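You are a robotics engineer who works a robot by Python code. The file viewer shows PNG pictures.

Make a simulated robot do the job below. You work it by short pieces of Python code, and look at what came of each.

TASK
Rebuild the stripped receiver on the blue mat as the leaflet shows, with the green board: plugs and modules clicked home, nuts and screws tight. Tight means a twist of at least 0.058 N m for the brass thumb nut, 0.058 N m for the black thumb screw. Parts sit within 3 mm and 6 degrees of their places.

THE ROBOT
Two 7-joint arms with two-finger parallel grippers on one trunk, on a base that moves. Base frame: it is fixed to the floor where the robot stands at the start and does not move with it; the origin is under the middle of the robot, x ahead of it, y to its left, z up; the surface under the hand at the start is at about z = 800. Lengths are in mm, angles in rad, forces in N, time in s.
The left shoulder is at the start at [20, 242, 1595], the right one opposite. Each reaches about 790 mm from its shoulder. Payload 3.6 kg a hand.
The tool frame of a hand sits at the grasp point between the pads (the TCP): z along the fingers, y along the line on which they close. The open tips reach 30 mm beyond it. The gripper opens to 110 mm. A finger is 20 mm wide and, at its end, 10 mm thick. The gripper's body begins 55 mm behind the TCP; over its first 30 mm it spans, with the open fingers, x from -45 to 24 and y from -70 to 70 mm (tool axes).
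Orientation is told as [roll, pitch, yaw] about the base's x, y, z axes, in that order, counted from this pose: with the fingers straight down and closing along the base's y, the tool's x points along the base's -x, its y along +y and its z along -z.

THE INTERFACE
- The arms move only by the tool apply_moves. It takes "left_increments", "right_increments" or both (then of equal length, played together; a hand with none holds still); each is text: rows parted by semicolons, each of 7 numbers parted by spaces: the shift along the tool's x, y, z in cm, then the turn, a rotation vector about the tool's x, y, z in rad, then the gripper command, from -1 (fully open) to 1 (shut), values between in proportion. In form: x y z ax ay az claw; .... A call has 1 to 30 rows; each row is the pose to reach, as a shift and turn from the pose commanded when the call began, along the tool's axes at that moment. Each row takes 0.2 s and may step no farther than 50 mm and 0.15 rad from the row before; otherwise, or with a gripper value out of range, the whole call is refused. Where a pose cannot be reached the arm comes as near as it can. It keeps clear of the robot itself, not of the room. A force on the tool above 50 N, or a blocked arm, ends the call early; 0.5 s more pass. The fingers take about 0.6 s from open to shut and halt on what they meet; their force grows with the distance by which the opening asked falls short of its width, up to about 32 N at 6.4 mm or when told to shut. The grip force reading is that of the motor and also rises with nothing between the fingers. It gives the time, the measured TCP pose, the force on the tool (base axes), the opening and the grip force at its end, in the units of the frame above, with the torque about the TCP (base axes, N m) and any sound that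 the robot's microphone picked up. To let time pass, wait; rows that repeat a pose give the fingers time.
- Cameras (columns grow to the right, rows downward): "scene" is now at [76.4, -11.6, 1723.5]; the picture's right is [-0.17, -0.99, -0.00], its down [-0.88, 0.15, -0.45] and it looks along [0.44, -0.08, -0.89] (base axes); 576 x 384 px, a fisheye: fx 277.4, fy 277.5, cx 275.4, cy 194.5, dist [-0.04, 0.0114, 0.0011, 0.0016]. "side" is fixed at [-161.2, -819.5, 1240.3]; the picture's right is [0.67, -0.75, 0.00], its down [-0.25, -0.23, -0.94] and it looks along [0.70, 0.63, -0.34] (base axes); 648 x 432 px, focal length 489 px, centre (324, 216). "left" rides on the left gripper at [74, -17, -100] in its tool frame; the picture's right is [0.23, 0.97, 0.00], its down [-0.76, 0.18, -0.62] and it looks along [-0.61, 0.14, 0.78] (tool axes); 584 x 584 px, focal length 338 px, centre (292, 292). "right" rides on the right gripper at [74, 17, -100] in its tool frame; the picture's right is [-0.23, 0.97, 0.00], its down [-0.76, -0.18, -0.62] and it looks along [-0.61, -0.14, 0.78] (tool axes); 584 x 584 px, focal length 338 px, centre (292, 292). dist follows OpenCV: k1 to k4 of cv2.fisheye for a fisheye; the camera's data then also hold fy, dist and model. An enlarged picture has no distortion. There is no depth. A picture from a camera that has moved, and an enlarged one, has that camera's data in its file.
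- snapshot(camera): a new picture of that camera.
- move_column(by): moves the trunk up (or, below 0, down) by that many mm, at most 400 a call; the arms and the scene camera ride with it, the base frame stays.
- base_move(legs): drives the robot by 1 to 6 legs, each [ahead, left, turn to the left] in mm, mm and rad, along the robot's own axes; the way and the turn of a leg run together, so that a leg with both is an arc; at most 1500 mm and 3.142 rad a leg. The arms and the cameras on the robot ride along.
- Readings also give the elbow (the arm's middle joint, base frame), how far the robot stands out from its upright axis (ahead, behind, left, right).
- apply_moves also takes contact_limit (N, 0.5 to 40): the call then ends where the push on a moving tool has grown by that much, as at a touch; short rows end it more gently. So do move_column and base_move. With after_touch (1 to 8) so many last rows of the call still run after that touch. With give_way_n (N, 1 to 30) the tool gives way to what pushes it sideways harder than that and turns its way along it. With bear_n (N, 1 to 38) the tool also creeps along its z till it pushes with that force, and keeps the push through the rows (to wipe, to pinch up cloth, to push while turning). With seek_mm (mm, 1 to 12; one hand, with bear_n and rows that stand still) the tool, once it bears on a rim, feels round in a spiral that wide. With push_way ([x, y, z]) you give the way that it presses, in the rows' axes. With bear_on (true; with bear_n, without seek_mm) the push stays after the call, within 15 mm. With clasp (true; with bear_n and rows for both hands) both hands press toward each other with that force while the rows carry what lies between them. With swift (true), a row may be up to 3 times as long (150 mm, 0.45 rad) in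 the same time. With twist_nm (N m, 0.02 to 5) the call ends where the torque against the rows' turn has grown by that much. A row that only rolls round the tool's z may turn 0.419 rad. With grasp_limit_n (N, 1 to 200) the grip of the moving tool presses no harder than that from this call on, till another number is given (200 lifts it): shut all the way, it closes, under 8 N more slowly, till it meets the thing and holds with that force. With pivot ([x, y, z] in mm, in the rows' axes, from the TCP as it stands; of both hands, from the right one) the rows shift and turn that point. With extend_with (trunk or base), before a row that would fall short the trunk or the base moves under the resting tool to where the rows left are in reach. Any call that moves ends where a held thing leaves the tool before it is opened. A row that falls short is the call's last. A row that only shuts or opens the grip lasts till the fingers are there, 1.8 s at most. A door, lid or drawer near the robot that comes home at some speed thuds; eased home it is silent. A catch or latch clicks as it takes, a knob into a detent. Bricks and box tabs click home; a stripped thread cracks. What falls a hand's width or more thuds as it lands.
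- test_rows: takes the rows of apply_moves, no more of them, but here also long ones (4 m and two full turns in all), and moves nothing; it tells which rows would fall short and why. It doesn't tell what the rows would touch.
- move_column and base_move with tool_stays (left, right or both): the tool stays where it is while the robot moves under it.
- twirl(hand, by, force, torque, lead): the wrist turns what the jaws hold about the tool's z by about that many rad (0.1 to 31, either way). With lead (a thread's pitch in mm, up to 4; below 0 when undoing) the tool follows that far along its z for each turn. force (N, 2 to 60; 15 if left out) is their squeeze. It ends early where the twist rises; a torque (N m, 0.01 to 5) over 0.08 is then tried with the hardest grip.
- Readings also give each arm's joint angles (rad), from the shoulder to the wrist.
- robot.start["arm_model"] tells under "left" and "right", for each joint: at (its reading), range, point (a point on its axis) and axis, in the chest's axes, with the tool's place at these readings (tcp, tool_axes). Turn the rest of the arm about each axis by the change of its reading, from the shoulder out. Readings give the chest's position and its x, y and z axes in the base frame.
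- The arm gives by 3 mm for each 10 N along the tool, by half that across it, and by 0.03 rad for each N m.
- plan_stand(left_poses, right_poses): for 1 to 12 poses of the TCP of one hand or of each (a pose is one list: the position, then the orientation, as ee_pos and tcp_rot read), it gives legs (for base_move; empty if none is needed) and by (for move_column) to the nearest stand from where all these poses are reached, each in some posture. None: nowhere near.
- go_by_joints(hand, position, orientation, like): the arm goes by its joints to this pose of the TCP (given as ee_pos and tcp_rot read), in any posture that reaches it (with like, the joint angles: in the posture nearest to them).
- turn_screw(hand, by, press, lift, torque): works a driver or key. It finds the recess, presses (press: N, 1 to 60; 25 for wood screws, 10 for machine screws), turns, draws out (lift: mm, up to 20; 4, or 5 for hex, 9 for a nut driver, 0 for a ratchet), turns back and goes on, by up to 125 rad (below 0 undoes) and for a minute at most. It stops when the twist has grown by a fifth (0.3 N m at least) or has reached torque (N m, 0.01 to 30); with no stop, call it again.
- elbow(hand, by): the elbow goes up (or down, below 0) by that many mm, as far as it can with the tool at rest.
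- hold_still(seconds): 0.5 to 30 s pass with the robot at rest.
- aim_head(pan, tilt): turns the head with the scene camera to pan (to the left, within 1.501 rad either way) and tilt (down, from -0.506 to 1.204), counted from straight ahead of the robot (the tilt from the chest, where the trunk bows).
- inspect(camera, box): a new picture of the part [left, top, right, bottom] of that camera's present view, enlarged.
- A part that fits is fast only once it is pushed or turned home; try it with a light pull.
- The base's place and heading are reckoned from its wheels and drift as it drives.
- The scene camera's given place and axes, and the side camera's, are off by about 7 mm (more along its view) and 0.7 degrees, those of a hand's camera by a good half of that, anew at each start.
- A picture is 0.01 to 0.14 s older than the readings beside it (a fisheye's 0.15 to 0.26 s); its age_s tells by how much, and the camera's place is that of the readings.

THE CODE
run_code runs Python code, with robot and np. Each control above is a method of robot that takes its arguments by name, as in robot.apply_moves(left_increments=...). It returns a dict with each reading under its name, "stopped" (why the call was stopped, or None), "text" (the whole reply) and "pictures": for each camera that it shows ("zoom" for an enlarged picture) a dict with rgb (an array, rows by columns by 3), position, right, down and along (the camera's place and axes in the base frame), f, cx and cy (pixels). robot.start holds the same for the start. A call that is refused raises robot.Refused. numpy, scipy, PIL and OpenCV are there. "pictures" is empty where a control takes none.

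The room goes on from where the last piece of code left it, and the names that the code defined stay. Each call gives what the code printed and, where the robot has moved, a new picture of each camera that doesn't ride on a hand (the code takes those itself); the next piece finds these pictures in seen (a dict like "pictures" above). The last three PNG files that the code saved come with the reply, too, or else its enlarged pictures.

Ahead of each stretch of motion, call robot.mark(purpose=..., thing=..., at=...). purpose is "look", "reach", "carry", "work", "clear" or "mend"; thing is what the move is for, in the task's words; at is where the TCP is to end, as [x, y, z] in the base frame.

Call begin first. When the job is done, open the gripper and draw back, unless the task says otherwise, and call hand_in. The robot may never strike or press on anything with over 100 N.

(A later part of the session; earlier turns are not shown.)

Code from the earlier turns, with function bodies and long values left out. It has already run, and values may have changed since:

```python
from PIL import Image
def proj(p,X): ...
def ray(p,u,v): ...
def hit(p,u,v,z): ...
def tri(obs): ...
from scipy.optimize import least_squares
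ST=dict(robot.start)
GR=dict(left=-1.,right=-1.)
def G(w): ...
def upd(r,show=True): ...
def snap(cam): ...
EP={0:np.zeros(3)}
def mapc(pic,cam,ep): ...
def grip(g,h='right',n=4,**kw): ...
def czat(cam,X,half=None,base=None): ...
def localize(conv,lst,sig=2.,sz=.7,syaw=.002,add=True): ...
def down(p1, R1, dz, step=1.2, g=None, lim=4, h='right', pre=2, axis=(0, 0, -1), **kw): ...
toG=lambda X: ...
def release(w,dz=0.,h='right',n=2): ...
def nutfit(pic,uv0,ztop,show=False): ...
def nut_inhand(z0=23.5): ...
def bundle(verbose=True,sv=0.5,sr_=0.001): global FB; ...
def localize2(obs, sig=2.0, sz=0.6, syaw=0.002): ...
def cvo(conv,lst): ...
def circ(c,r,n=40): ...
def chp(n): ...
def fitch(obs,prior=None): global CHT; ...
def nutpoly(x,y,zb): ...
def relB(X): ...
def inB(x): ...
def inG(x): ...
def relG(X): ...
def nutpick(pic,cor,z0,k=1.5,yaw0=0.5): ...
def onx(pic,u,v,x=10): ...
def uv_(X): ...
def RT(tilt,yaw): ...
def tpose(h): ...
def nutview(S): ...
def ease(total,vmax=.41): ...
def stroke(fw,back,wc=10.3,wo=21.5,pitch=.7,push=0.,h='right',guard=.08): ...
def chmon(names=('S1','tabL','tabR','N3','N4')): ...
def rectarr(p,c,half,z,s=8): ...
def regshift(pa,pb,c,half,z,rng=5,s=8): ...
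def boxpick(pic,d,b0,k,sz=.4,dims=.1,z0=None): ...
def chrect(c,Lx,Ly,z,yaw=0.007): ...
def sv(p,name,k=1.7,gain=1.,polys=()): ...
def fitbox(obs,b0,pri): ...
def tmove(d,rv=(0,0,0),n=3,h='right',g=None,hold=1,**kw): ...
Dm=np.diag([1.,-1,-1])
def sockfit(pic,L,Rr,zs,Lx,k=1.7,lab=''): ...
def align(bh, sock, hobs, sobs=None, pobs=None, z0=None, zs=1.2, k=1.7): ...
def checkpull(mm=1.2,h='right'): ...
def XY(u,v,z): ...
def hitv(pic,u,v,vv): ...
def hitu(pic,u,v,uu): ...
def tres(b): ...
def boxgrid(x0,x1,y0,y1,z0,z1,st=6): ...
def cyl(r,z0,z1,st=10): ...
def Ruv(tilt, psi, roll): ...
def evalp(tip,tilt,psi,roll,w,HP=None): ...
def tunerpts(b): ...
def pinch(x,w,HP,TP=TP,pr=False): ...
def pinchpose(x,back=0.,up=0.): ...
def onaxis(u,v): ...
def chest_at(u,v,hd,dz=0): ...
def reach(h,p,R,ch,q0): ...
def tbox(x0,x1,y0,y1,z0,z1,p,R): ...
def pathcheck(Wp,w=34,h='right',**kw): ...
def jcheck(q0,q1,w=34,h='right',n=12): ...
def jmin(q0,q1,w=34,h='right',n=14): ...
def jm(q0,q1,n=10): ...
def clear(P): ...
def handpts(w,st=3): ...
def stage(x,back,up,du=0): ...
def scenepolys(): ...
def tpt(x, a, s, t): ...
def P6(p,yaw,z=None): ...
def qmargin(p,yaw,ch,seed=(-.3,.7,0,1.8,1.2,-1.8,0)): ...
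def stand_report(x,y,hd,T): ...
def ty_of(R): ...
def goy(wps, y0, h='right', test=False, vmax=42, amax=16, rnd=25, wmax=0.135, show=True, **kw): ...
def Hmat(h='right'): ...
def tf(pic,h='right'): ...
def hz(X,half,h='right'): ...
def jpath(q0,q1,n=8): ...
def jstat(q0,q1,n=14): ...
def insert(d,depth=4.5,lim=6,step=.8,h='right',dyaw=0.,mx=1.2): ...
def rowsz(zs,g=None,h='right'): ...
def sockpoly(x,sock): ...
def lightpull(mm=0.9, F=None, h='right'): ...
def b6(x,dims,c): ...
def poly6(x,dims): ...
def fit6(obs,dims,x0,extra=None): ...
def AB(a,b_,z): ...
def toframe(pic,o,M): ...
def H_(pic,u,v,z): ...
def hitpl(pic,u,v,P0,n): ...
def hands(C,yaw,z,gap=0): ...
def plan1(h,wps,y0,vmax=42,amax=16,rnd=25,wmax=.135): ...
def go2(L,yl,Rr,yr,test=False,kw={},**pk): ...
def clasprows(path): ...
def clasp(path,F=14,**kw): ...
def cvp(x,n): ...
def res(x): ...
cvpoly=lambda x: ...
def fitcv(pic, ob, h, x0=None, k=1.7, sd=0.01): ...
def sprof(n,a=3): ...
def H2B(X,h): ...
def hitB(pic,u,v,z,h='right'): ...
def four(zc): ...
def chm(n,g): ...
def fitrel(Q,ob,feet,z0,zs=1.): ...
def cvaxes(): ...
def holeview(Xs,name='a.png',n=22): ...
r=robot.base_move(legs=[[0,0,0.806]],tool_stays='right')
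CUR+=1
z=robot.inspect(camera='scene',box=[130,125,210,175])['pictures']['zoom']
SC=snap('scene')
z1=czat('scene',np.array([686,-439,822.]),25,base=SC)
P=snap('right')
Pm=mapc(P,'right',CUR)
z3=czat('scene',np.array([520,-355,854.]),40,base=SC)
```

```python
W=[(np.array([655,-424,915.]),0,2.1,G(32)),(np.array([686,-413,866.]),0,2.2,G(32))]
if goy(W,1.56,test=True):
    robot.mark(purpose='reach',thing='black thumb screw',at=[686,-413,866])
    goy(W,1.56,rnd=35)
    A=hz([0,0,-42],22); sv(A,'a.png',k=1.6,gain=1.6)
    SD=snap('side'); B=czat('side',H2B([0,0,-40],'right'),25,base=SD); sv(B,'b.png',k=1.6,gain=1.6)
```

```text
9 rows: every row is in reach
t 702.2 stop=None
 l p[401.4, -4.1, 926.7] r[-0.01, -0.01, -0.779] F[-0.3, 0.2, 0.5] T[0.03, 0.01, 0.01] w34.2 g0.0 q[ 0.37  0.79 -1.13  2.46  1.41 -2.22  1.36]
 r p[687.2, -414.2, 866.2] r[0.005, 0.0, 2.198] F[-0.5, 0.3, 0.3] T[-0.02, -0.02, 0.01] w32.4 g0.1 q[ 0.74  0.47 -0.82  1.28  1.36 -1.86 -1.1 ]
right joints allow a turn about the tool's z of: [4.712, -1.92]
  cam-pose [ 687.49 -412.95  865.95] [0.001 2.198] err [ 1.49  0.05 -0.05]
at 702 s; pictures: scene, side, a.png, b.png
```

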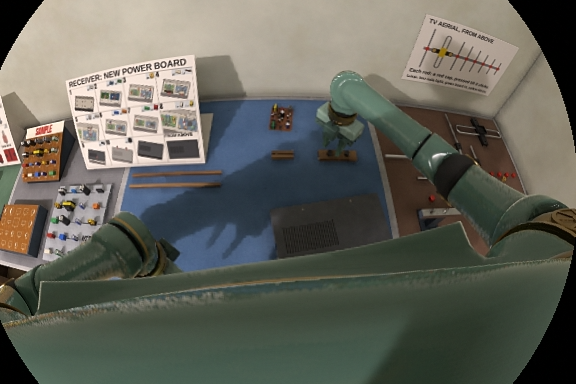

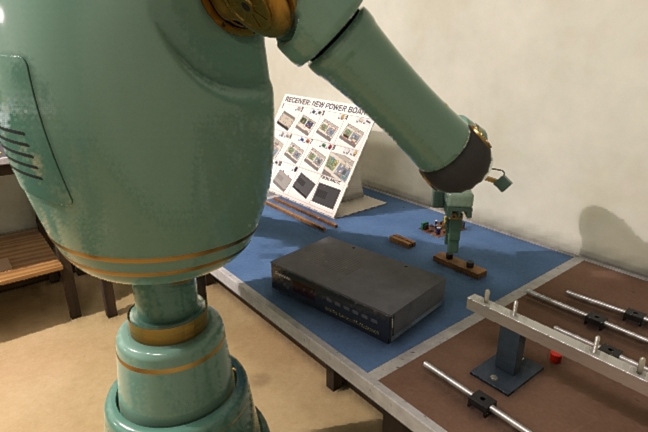

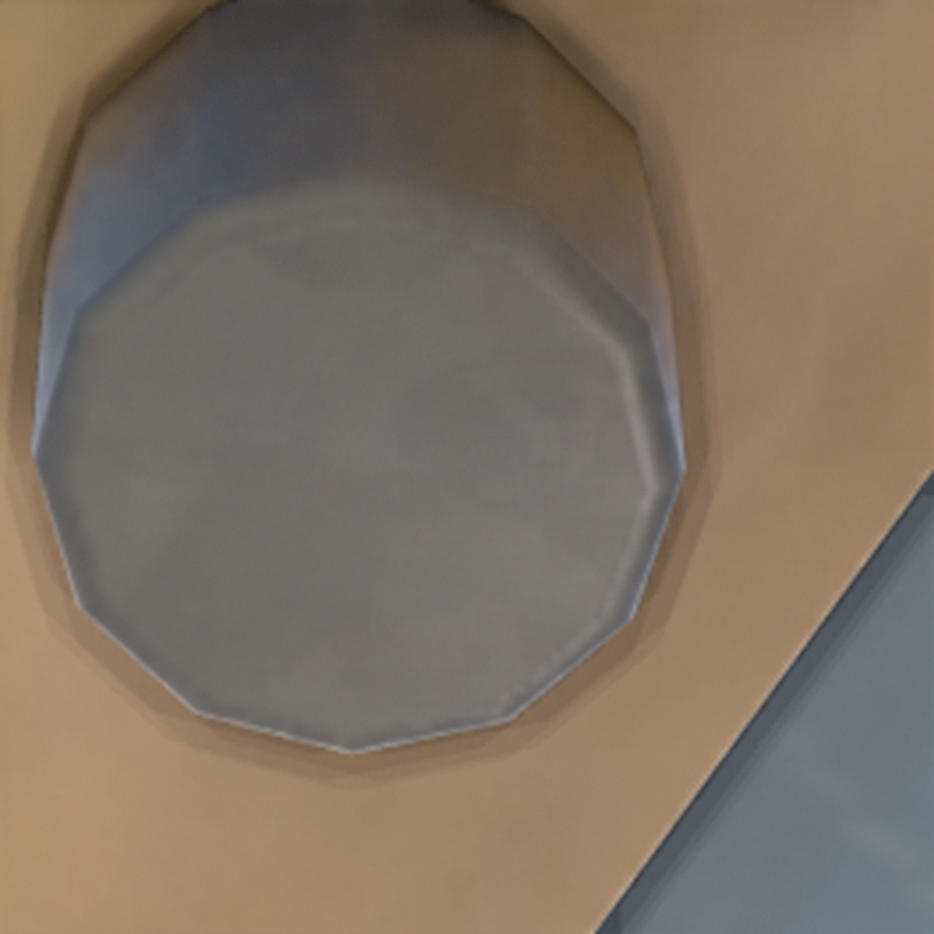

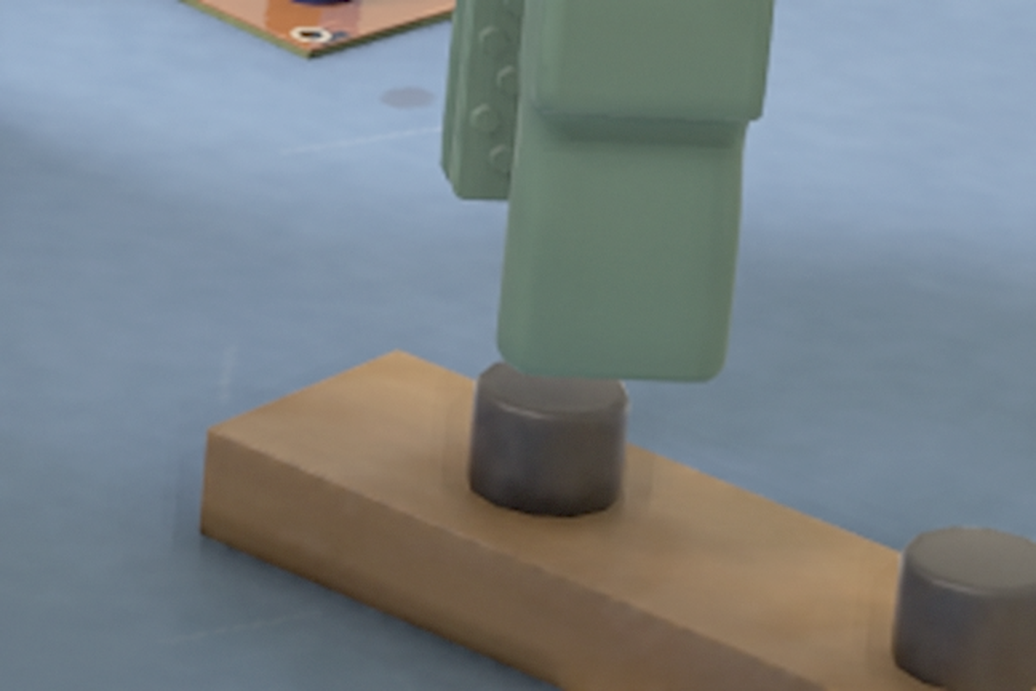

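```python
def fit12(pic,pts,k,R=None,z=None,zs=.5,x0=(0,0,-42)):
    pts=np.array(pts,float)/k
    H=np.array([hit(pic,u,v,x0[2] if z is None else z) for u,v in pts]); c=H.mean(0) if len(pts)>9 else np.array(x0,float)
    a=np.arctan2(H[:,1]-c[1],H[:,0]-c[0]); ph=np.angle(np.mean(np.exp(12j*a)))/12; idx=np.round((a-ph)/(np.pi/6))
    def res(x):
        an=x[3]+idx*np.pi/6; X=x[:3]+np.c_[x[4]*np.cos(an),x[4]*np.sin(an),0*an]
        return np.r_[((proj(pic,X)-pts)/1.5).ravel(),[] if R is None else (x[4]-R)/.01,[] if z is None else (x[2]-z)/zs]
    s=least_squares(res,np.r_[c,ph,8.]); print('  head',s.x.round(3),'rms',np.sqrt(np.mean(s.fun**2)).round(2)); return s.x
pts=[(35,455),(78,308),(200,203),(535,208),(648,322),(685,467),(634,617),(512,718),(352,753),(196,713),(80,604)]
x=fit12(A,pts,1.6,R=8)
Bh=tf(B)
for zz in(-42,-44,-46,-48): x=fit12(A,pts,1.6,z=zz,zs=.01); print(zz,proj(Bh,x[:3])*1.6)
# finger tip outline in the side picture
w=32.4/2
for s in(1,-1): print(s,[ (proj(Bh,[xx,s*yy,-30])*1.6).round() for xx in(-10,10) for yy in (w,w+10)])
print('px/mm',np.linalg.norm(proj(Bh,[0,0,-45])-proj(Bh,[1,0,-45]))*1.6,(proj(Bh,[0,0,-45])-proj(Bh,[0,0,-44]))*1.6)
```

```text
head [ -5.905   4.185 -54.894  -0.26    8.   ] rms 0.76
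  head [  0.593   2.537 -42.     -0.26    7.354] rms 0.76
-42 [525.364 351.259]
  head [ -0.415   2.792 -44.     -0.26    7.454] rms 0.76
-44 [512.823 368.291]
  head [ -1.423   3.048 -46.     -0.26    7.554] rms 0.76
-46 [500.307 385.288]
  head [ -2.431   3.303 -48.     -0.26    7.654] rms 0.76
-48 [487.817 402.25 ]
1 [array([408., 180.]), array([395., 140.]), array([613., 188.]), array([598., 148.])]
-1 [array([451., 314.]), array([465., 357.]), array([663., 322.]), array([679., 365.])]
px/mm 10.368407678766106 [-0.881  9.265]
at 702 s; pictures: none, as the robot has not moved
```

```python
def hmove(ds,g=None,h='right',dyaw=None,**kw):
    # ds: list of H-frame offsets (mm), one per row
    gs=[GR[h]]*len(ds) if g is None else (list(g) if np.ndim(g) else [g]*len(ds)); dy=[0]*len(ds) if dyaw is None else dyaw
    r=robot.apply_moves(**{h+'_increments':'; '.join('%.4f %.4f %.4f 0 0 %.4f %.4f'%(d[0]/10,-d[1]/10,-d[2]/10,-a,gg) for d,gg,a in zip(ds,gs,dy))},**kw); GR[h]=gs[-1]; return upd(r)
SHOWL=False
print(Dm, H2B([-.7,2.9,-23],'right'))
robot.mark(purpose='reach',thing='black thumb screw',at=list(map(float,H2B([-.7,2.9,-23],'right').round(1))))
hmove([(-.4,1.6,-3),(-.7,2.9,-10),(-.7,2.9,-17),(-.7,2.9,-21.5),(-.7,2.9,-23)],g=[G(30),G(27),G(24),G(22),G(22)])
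A=hz([0,0,-24],30); sv(A,'a.png',k=1.6,gain=1.6)
SD=snap('side'); B=czat('side',H2B([0,0,-30],'right'),25,base=SD); sv(B,'b.png',k=1.6,gain=1.6)
```

```text
[[ 1.  0.  0.]
 [ 0. -1.  0.]
 [ 0.  0. -1.]] [ 689.373 -410.687  842.94 ]
t 704.0 stop=None
 r p[689.1, -412.7, 843.6] r[0.004, 0.0, 2.198] F[0.0, -0.1, -0.2] T[-0.01, -0.02, 0.0] w21.7 g0.0 q[ 0.73  0.43 -0.83  1.19  1.3  -1.78 -1.17]
right joints allow a turn about the tool's z of: [4.712, -1.745]
at 704 s; pictures: scene, side, a.png, b.png
```

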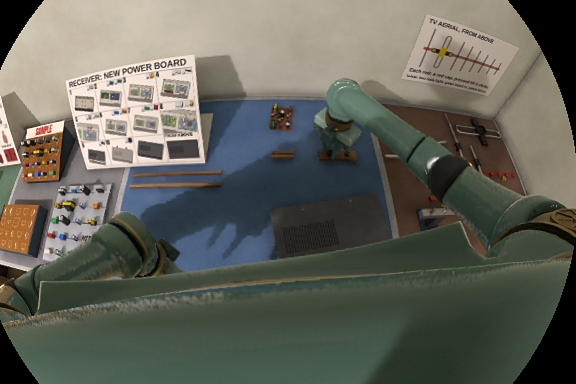

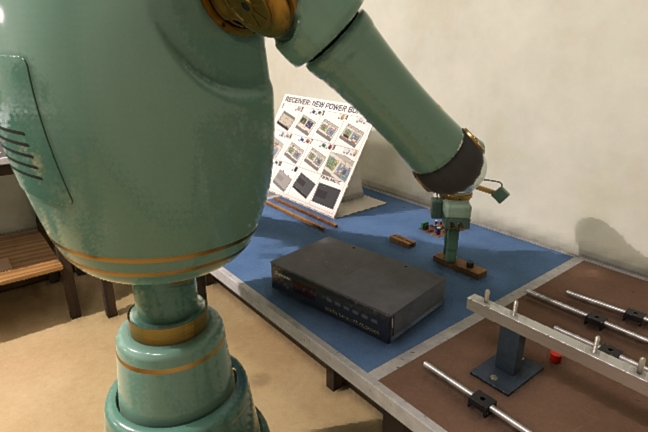

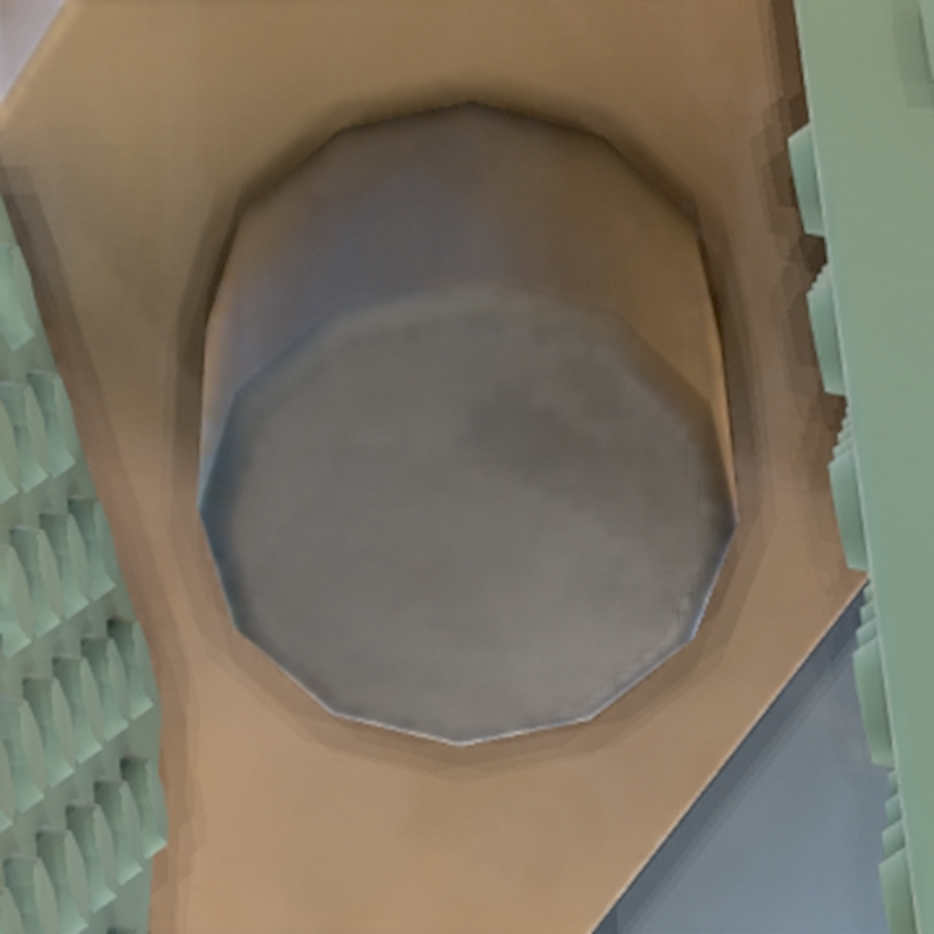

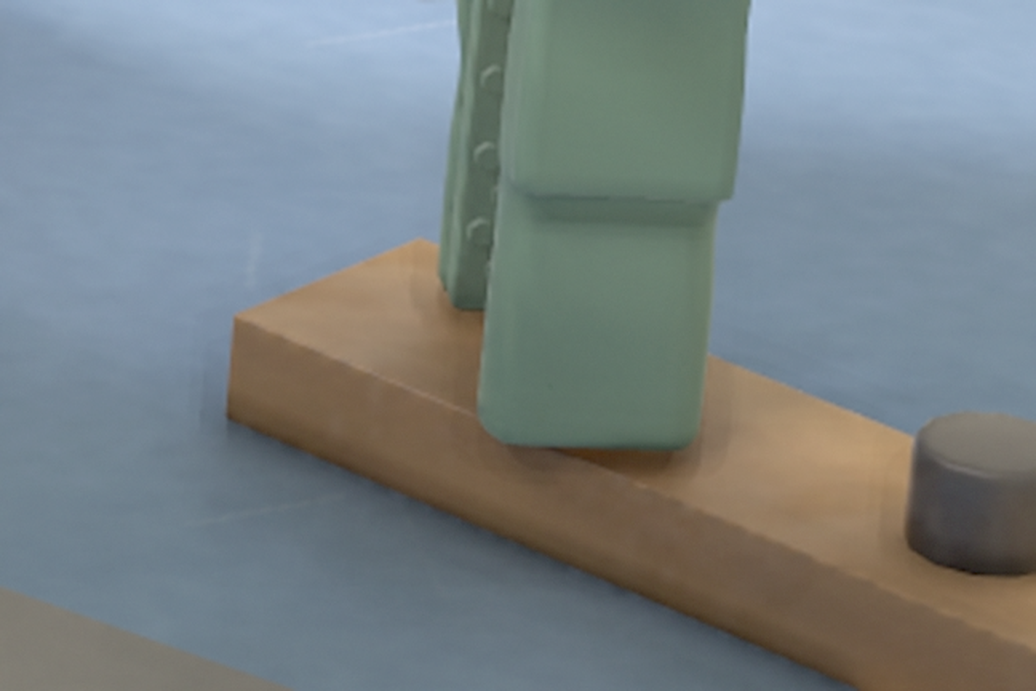

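```python
pts=[(199,511),(235,393),(707,400),(738,520),(695,640),(592,720),(462,746),(333,714),(237,632),(336,316),(612,316)]
x=fit12(A,pts,1.6,R=7.47); x=fit12(A,pts,1.6,z=-22,zs=.01)
low=[(238,212),(336,134),(472,100),(605,138),(697,216)]
for zz in(-32,-33,-34): fit12(A,low,1.6,z=zz,zs=.01,x0=(x[0],x[1],zz))
Bh=tf(B); w=21.7/2
for s in(1,-1): print(s,[ (proj(Bh,[xx,s*yy,-30])*1.6).round() for xx in(-10,10) for yy in (w,w+10)])
print(tpose('right')[0])
```

```text
head [  0.031  -0.14  -21.234  -0.252   7.47 ] rms 1.04
  head [ -0.423  -0.042 -22.     -0.252   7.515] rms 1.04
  head [ -0.234  -0.11  -32.     -0.247   7.619] rms 1.29
  head [ -0.78    0.008 -33.     -0.247   7.675] rms 1.29
  head [ -1.327   0.125 -34.     -0.247   7.731] rms 1.29
1 [array([407., 296.]), array([395., 255.]), array([607., 304.]), array([593., 263.])]
-1 [array([434., 387.]), array([447., 431.]), array([638., 396.]), array([653., 439.])]
[ 688.706 -410.961  842.33 ]
at 704 s; pictures: none, as the robot has not moved
```

```python
hL_=hit(z3,157/1.7,502/1.7,854.3); hR_=hit(z3,737/1.7,414/1.7,854.3); print(hL_,hR_,hit(z1,293/1.5,451/1.5,821.),H2B([-.2,-.1,-21.6],'right'))
p0=tpose('right')[0]
W=[(p0+[0,0,40],0,2.198,1.),(np.array([640,-375,915.]),0,2.6,1.),(np.r_[hL_[:2],908.],0,3.4,1.)]
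if goy(W,2.2,test=True):
    robot.mark(purpose='carry',thing='black thumb screw',at=[float(hL_[0]),float(hL_[1]),908])
    grip(1.,n=1)
    if 11<ST['right_gripper_width']<16:
        goy(W,2.2,rnd=22,vmax=38,amax=11)
        A=hz([0,0,-40],40); sv(A,'a.png',k=1.6,gain=1.6)
        SD=snap('side'); B=czat('side',H2B([0,0,-42],'right'),20,base=SD); sv(B,'b.png',k=1.6,gain=1.6)
```

```text
[ 525.222 -292.786  854.3  ] [ 524.101 -412.48   854.3  ] [ 690.23  -411.035  821.   ] [ 688.447 -410.874  820.73 ]
13 rows: every row is in reach
t 704.6 stop=None
 r p[689.6, -412.6, 844.1] r[0.004, 0.0, 2.198] F[-0.1, -0.4, -1.2] T[0.02, -0.01, 0.01] w13.6 g32.1 q[ 0.73  0.43 -0.83  1.19  1.3  -1.78 -1.17]
right joints allow a turn about the tool's z of: [4.712, -1.745]
t 707.7 stop=None
 r p[524.0, -292.6, 907.5] r[0.003, 0.002, -2.882] F[0.4, -0.2, -0.7] T[0.01, -0.03, -0.05] w13.6 g32.2 q[ 0.61  0.53 -1.09  2.    1.5  -2.18 -1.48]
right joints allow a turn about the tool's z of: [4.712, -1.396]
  cam-pose [ 524.43 -293.41  907.26] [-0.002 -2.881] err [-0.8  -0.62 -0.74]
at 708 s; pictures: scene, side, a.png, b.png
```

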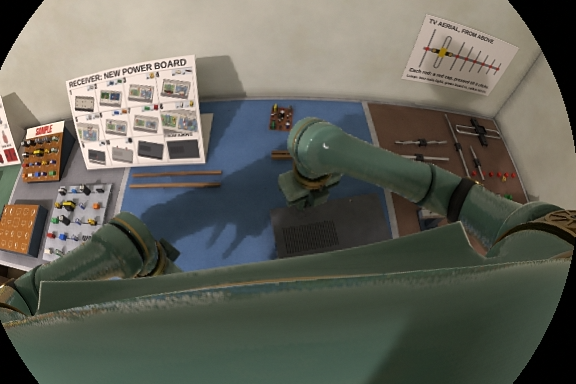

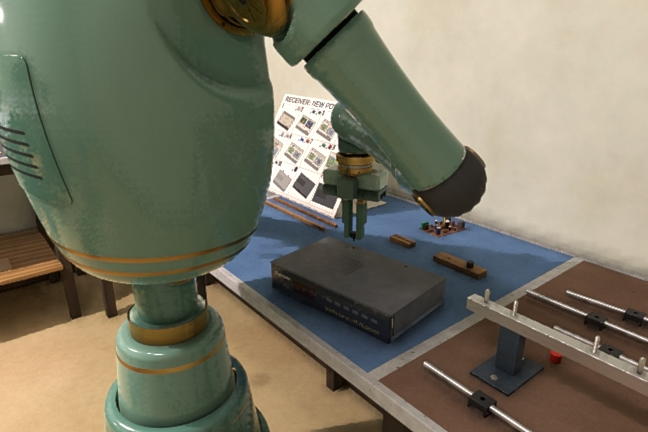

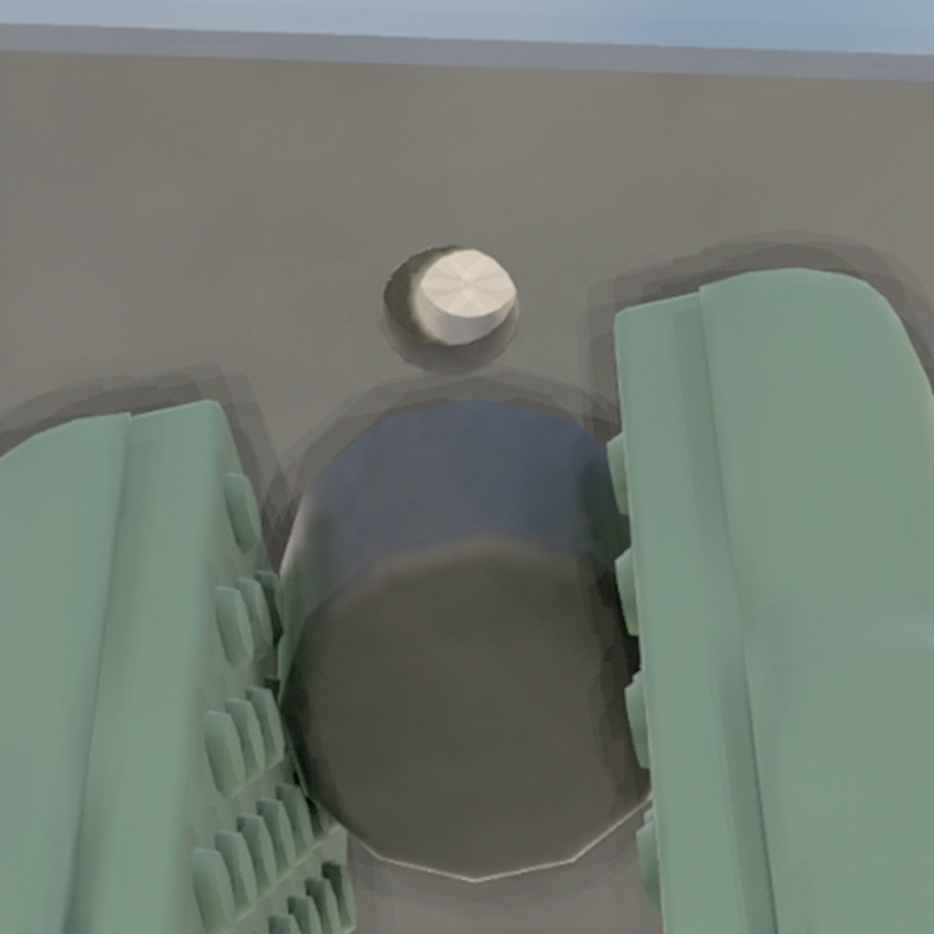

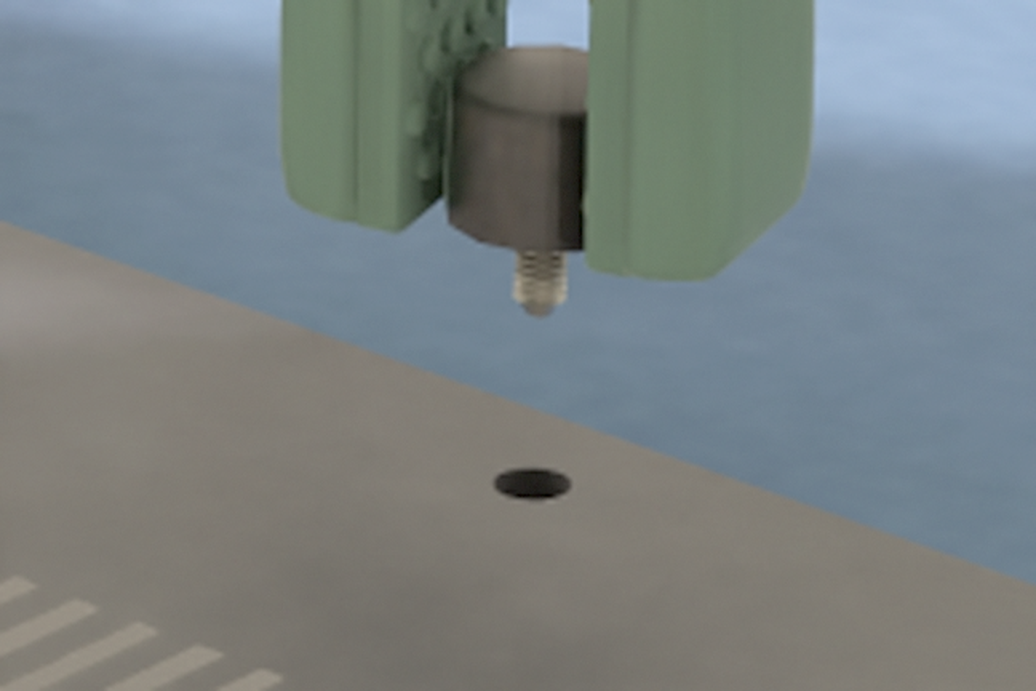

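```python
Bh=tf(B); k=1.6
pts=[(377,860),(478,882),(576,861),(651,795),(305,795),(383,558),(480,532)]
x=fit12(A,pts,k,R=7.47,z=-21.6,x0=(0,0,-21.6)); hd=x[:3]
low=[(377,420),(470,398),(567,419),(307,485)]
fit12(A,low,k,R=7.47,z=-32.6,x0=(0,0,-32.6))
fr=Bh['position']-hd; fr[2]=0; fr/=np.linalg.norm(fr)
print('head top centre, front top, front bottom',[ (proj(Bh,X)*k).round(1) for X in(hd,hd+7.4*fr,hd+7.4*fr-[0,0,11],hd-[0,0,11],hd-[0,0,18])])
for zz in(-52,-53,-54,-55):
    X=hit(A,451/k,310/k,zz); Xt=hit(A,466/k,299/k,zz-2.6); print(zz,X.round(2),Xt.round(2),(proj(Bh,X)*k).round(1),'dia',np.linalg.norm(hit(A,381/k,310/k,zz)-hit(A,521/k,310/k,zz)).round(2))
c=np.asarray(A['rgb'])[135:255,225:345]; Image.fromarray(np.clip(255*(c/255.)**(1/1.6),0,255).astype(np.uint8)).resize((960,960),Image.BICUBIC).save('a.png')
A2=hz(hit(A,455/k,305/k,-54),10); sv(A2,'b.png',k=1.6,gain=1.6)
```

```text
head [ -0.381  -0.047 -21.403  -0.242   7.471] rms 0.84
  head [ -0.731   0.206 -32.837  -0.224   7.468] rms 0.6
head top centre, front top, front bottom [array([515.3,  90. ]), array([514.7, 128.1]), array([512.3, 264.7]), array([513. , 225.7]), array([511.5, 311.5])]
-52 [  1.24   0.54 -52.  ] [  0.38   0.06 -54.6 ] [510.2 455.5] dia 6.01
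-53 [  0.78   0.65 -53.  ] [ -0.08   0.17 -55.6 ] [506.3 469.6] dia 6.05
-54 [  0.31   0.76 -54.  ] [ -0.55   0.27 -56.6 ] [502.3 483.7] dia 6.08
-55 [ -0.16   0.86 -55.  ] [ -1.02   0.37 -57.6 ] [498.3 497.8] dia 6.12
at 708 s; pictures: a.png, b.png
```

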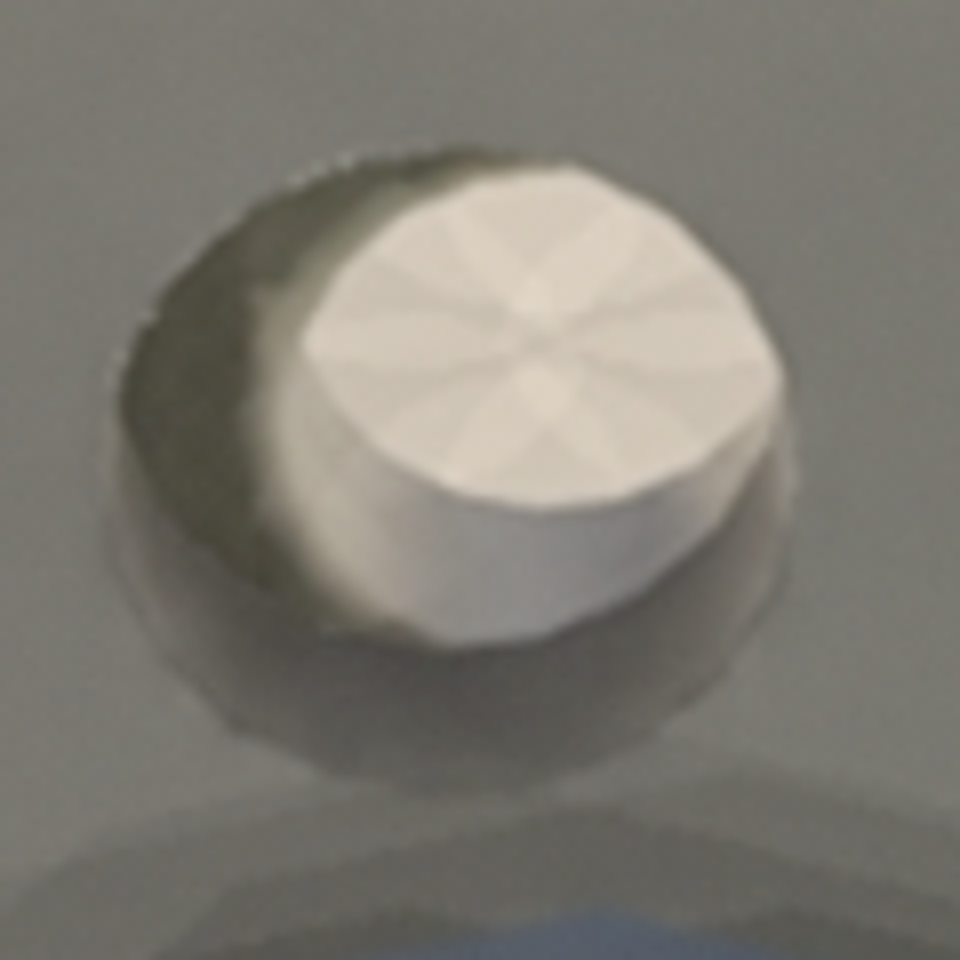

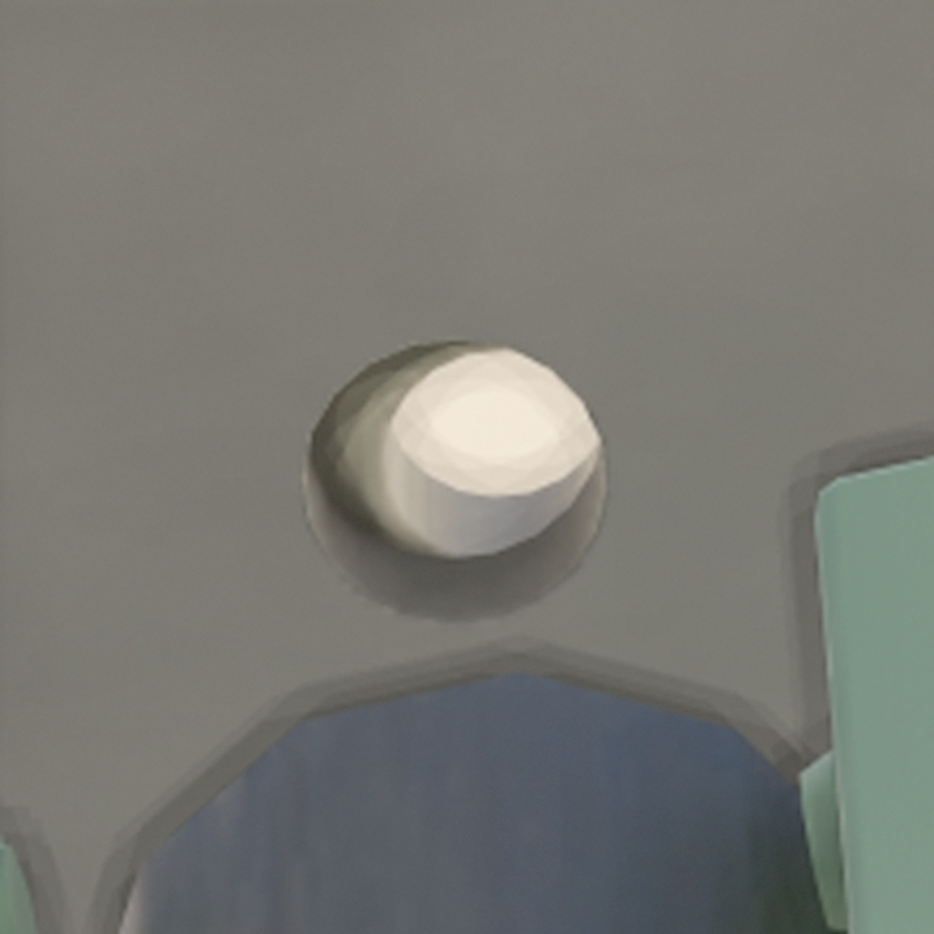

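```python
p0=tpose('right')[0]; ZC=p0[2]-54.7
robot.mark(purpose='carry',thing='black thumb screw',at=[float(p0[0]),float(p0[1]),float(p0[2]-19)])
r=hmove([(-.1,.05,-z) for z in(3,7,10.5,13,14.6,15.8,16.8,17.6,18.3,19,19.7,20.4,21.1,21.8)],contact_limit=4); print((tpose('right')[0]-p0).round(2))
A=hz([0,0,-28],32); sv(A,'a.png',k=1.6,gain=1.6)
SD=snap('side'); B=czat('side',H2B([0,0,-30],'right'),16,base=SD); sv(B,'b.png',k=1.6,gain=1.6)
```

```text
t 710.3 stop=stopped in row 11 (right hand): the force on the tool changed by as much as was asked; the commanded pose now lies on the row's line, as far along as the tool got
 r p[523.7, -294.6, 888.1] r[0.006, 0.003, -2.885] F[-0.9, -1.4, -1.8] T[-0.03, 0.01, 0.0] w13.5 g32.4 q[ 0.56  0.51 -1.08  1.95  1.41 -2.13 -1.55]
right joints allow a turn about the tool's z of: [4.887, -1.396] | stopped in row 11 (right hand): the force on the tool changed by as much as was asked; the commanded pose now lies on the row's line, as far along as the tool got
[ -1.28  -0.75 -17.98]
at 710 s; pictures: scene, side, a.png, b.png
```

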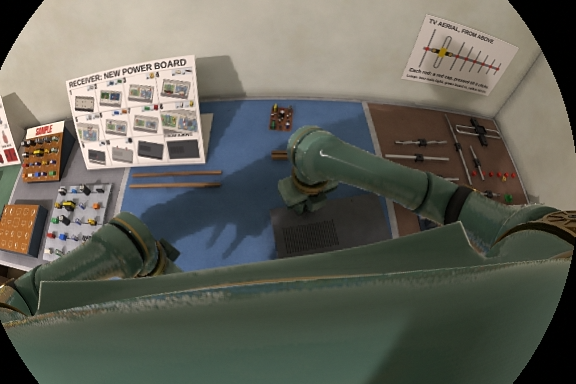

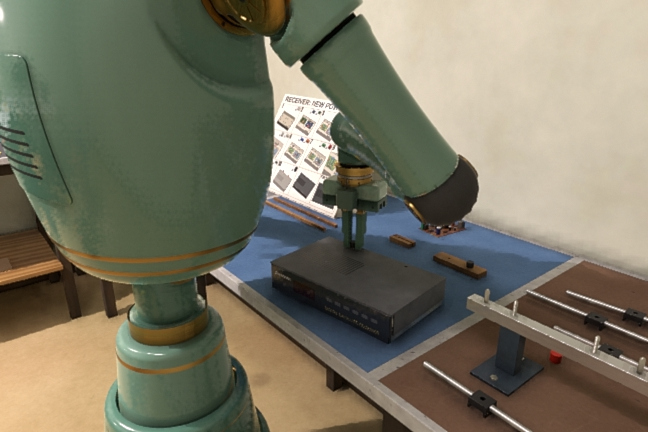

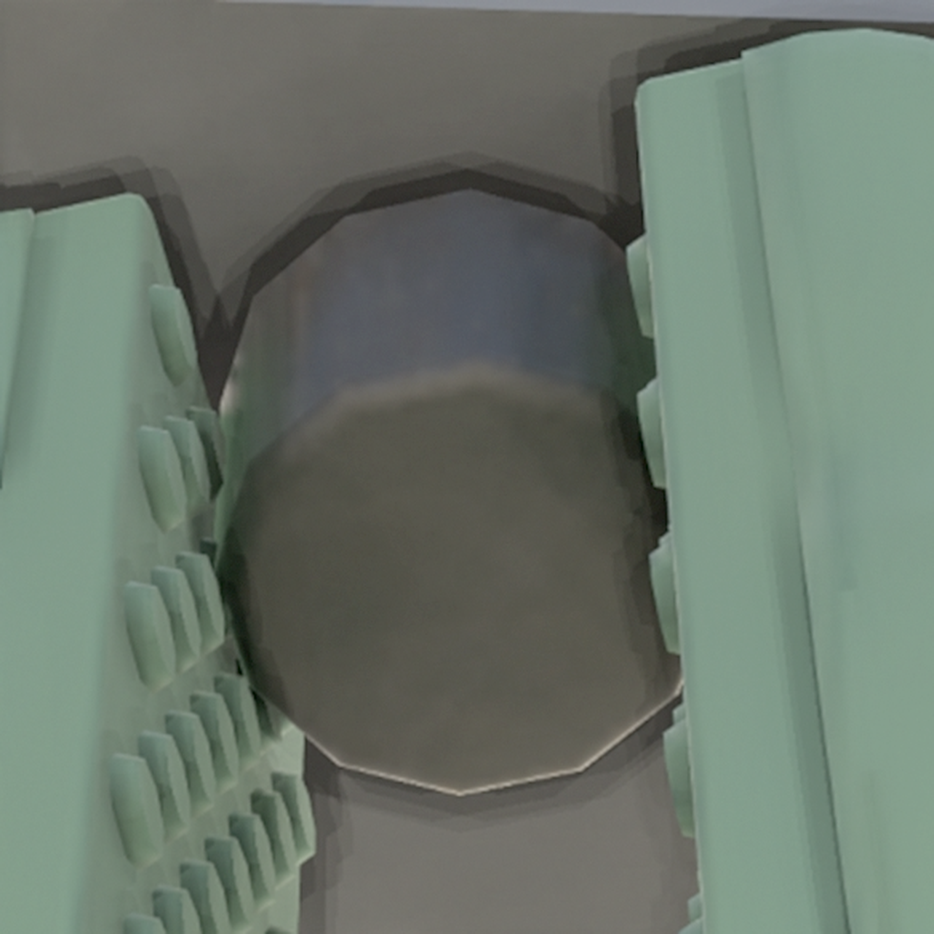

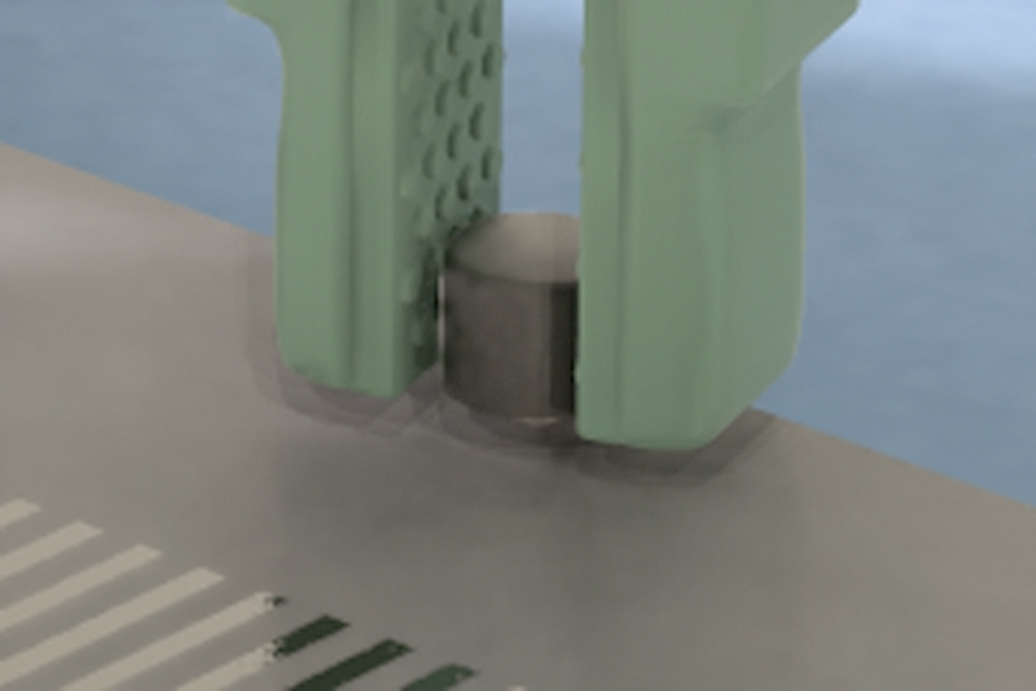

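```python
SDref=snap('side'); HX=H2B([0,0,-30],'right')
def sideshot(name='b.png',half=16):
    z=czat('side',HX,half,base=SDref); sv(z,name,k=1.6,gain=1.6); return z
robot.mark(purpose='work',thing='black thumb screw',at=list(map(float,tpose('right')[0].round(1))))
r=stroke(4.6,0,wc=11.2,wo=23,pitch=.7,push=.5)
sideshot();
```

```text
turn t 713.9 None [2.8, 0.2, 0.7] [-0.01, -0.08, 0.03] 13.9 [0.001, -0.005, -1.2] [523.5, -292.5, 886.4] []
at 714 s; pictures: scene, side, b.png
```

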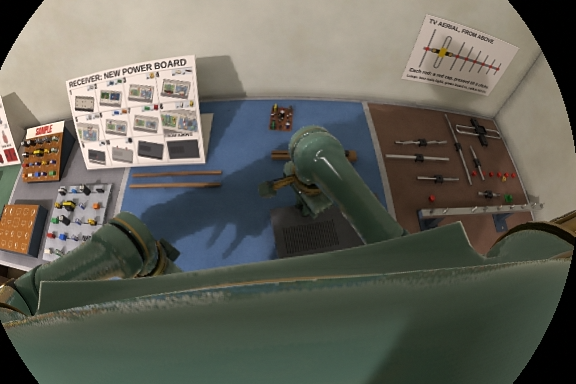

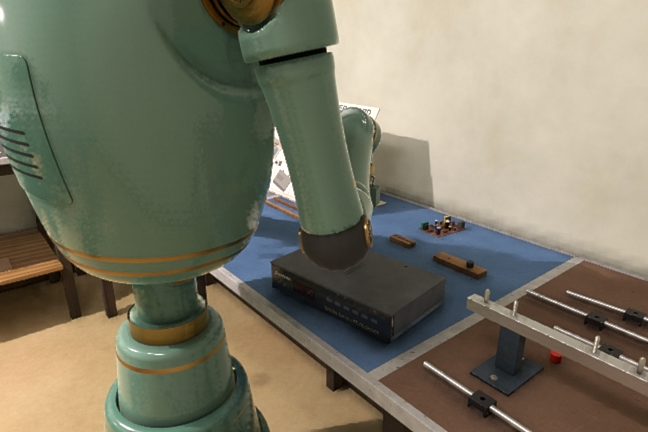

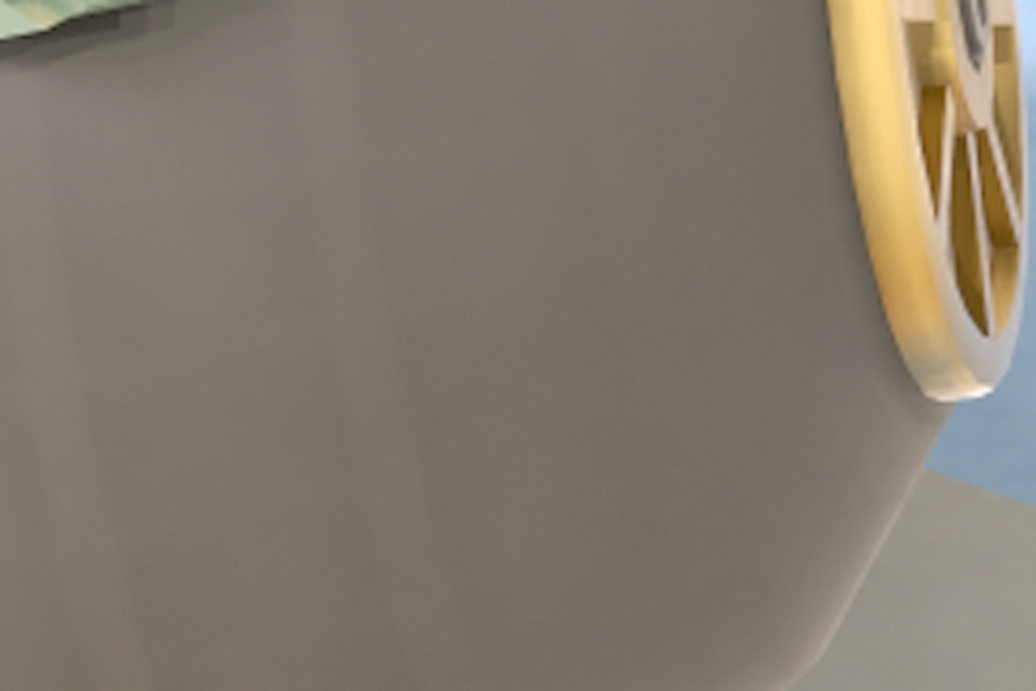

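```python
A0=hz([0,0,-28],32); sv(A0,'c.png',k=1.2,gain=1.6); print(ST['right_joint angles'],ST['right_elbow'])
def backswing(back,wo=23,up=0.,h='right'):
    rows=['0 0 0 0 0 0 %.4f'%G(wo)]+['0 0 %.4f 0 0 %.4f %.4f'%(-up/10,-a,G(wo)) for a in ease(back)]
    r2=robot.apply_moves(**{h+'_increments':'; '.join(rows)}); GR[h]=G(wo); return upd(r2)
backswing(4.6,up=.3)
A=hz([0,0,-28],32); sv(A,'a.png',k=1.6,gain=1.6); B=sideshot()
```

```text
[0.171, 0.162, -0.552, 1.955, 1.23, -2.553, 2.834] [290.6, -446.1, 996.5]
t 717.4 stop=None
 r p[523.7, -292.6, 886.3] r[0.001, 0.003, -2.881] F[-0.2, 0.9, -0.5] T[0.0, -0.03, -0.01] w23.0 g0.0 q[ 0.56  0.52 -1.08  1.95  1.41 -2.11 -1.56]
right joints allow a turn about the tool's z of: [4.887, -1.396]
at 717 s; pictures: scene, side, c.png, a.png, b.png
```

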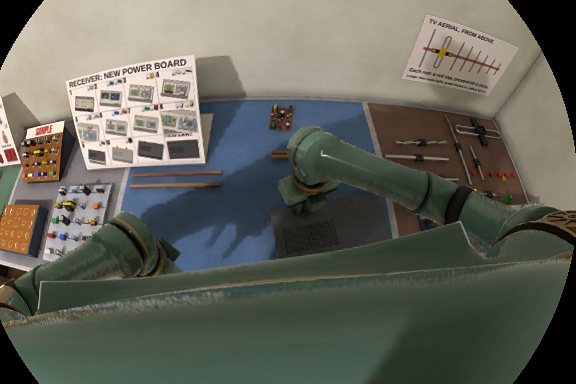

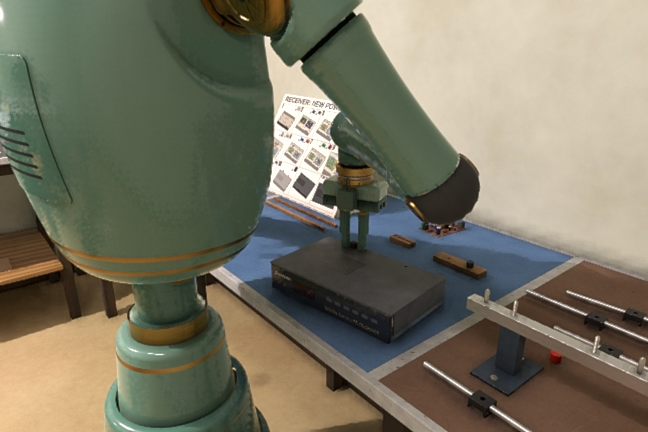

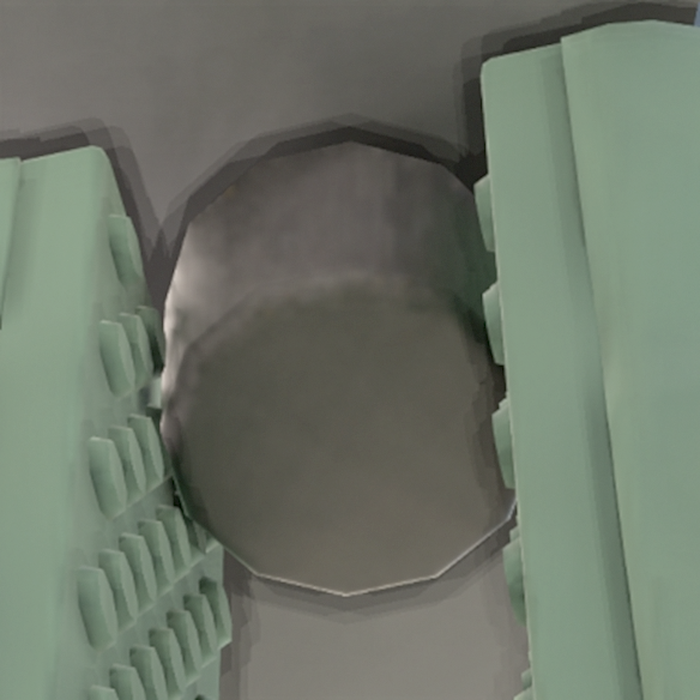

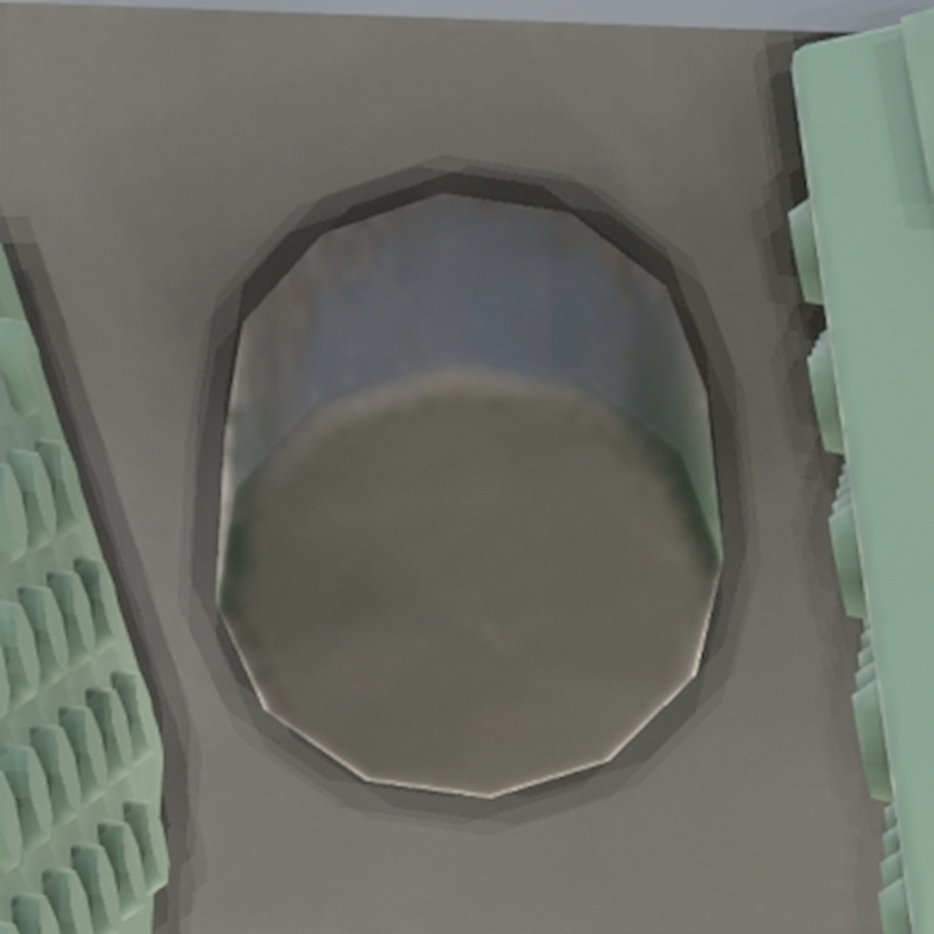

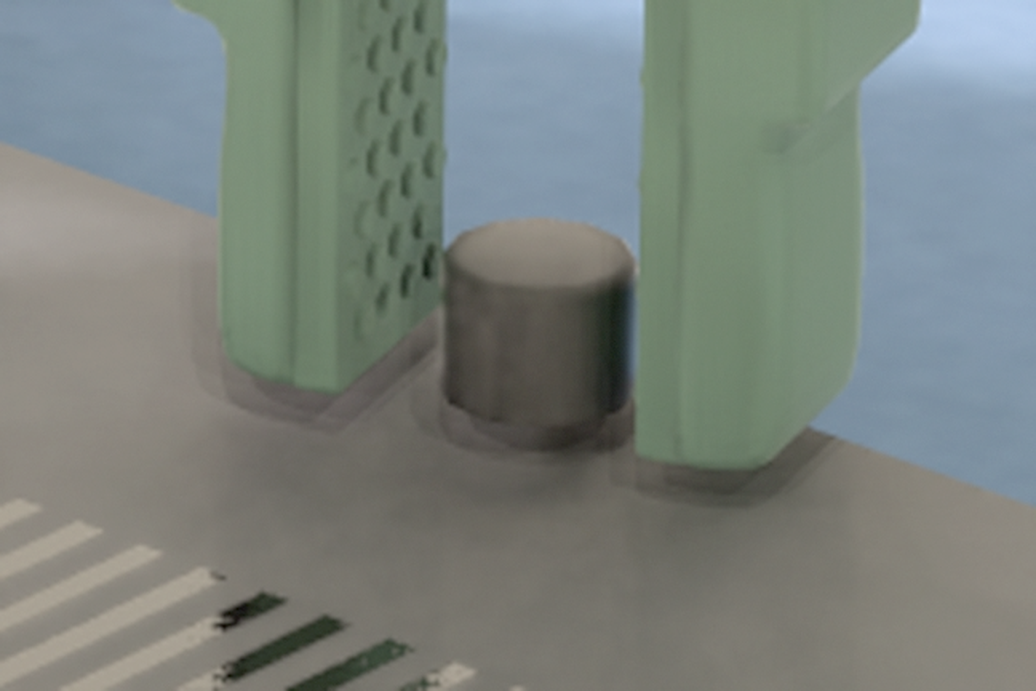

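```python
def xfer(P1,uv,P2,k=1.6):
    o,d=ray(P1['raw'],uv[0]/k,uv[1]/k); return proj(P2['raw'],o+d*900)*k
hp=xfer(Bh,(532,484),B); print('hole centre px',hp)
Bn=tf(B); dz=(proj(Bn,[0,0,-31])-proj(Bn,[0,0,-30]))*1.6; print(dz)
print('top centre to hole',(hp[1]-254)/dz[1],' minus 11 -> gap')
pts=[(217,607),(265,712),(367,782),(490,799),(609,762),(696,675),(722,562),(683,455),(583,385),(453,368),(330,402),(240,490)]
x=fit12(A,pts,1.6,R=7.47,z=-21.6,x0=(0,0,-21.6))
```

```text
hole centre px [532.  407.2]
[-0.223 12.125]
top centre to hole 12.635069806505241  minus 11 -> gap
  head [ -0.341  -0.142 -21.136  -0.148   7.473] rms 1.18
at 717 s; pictures: none, as the robot has not moved
```

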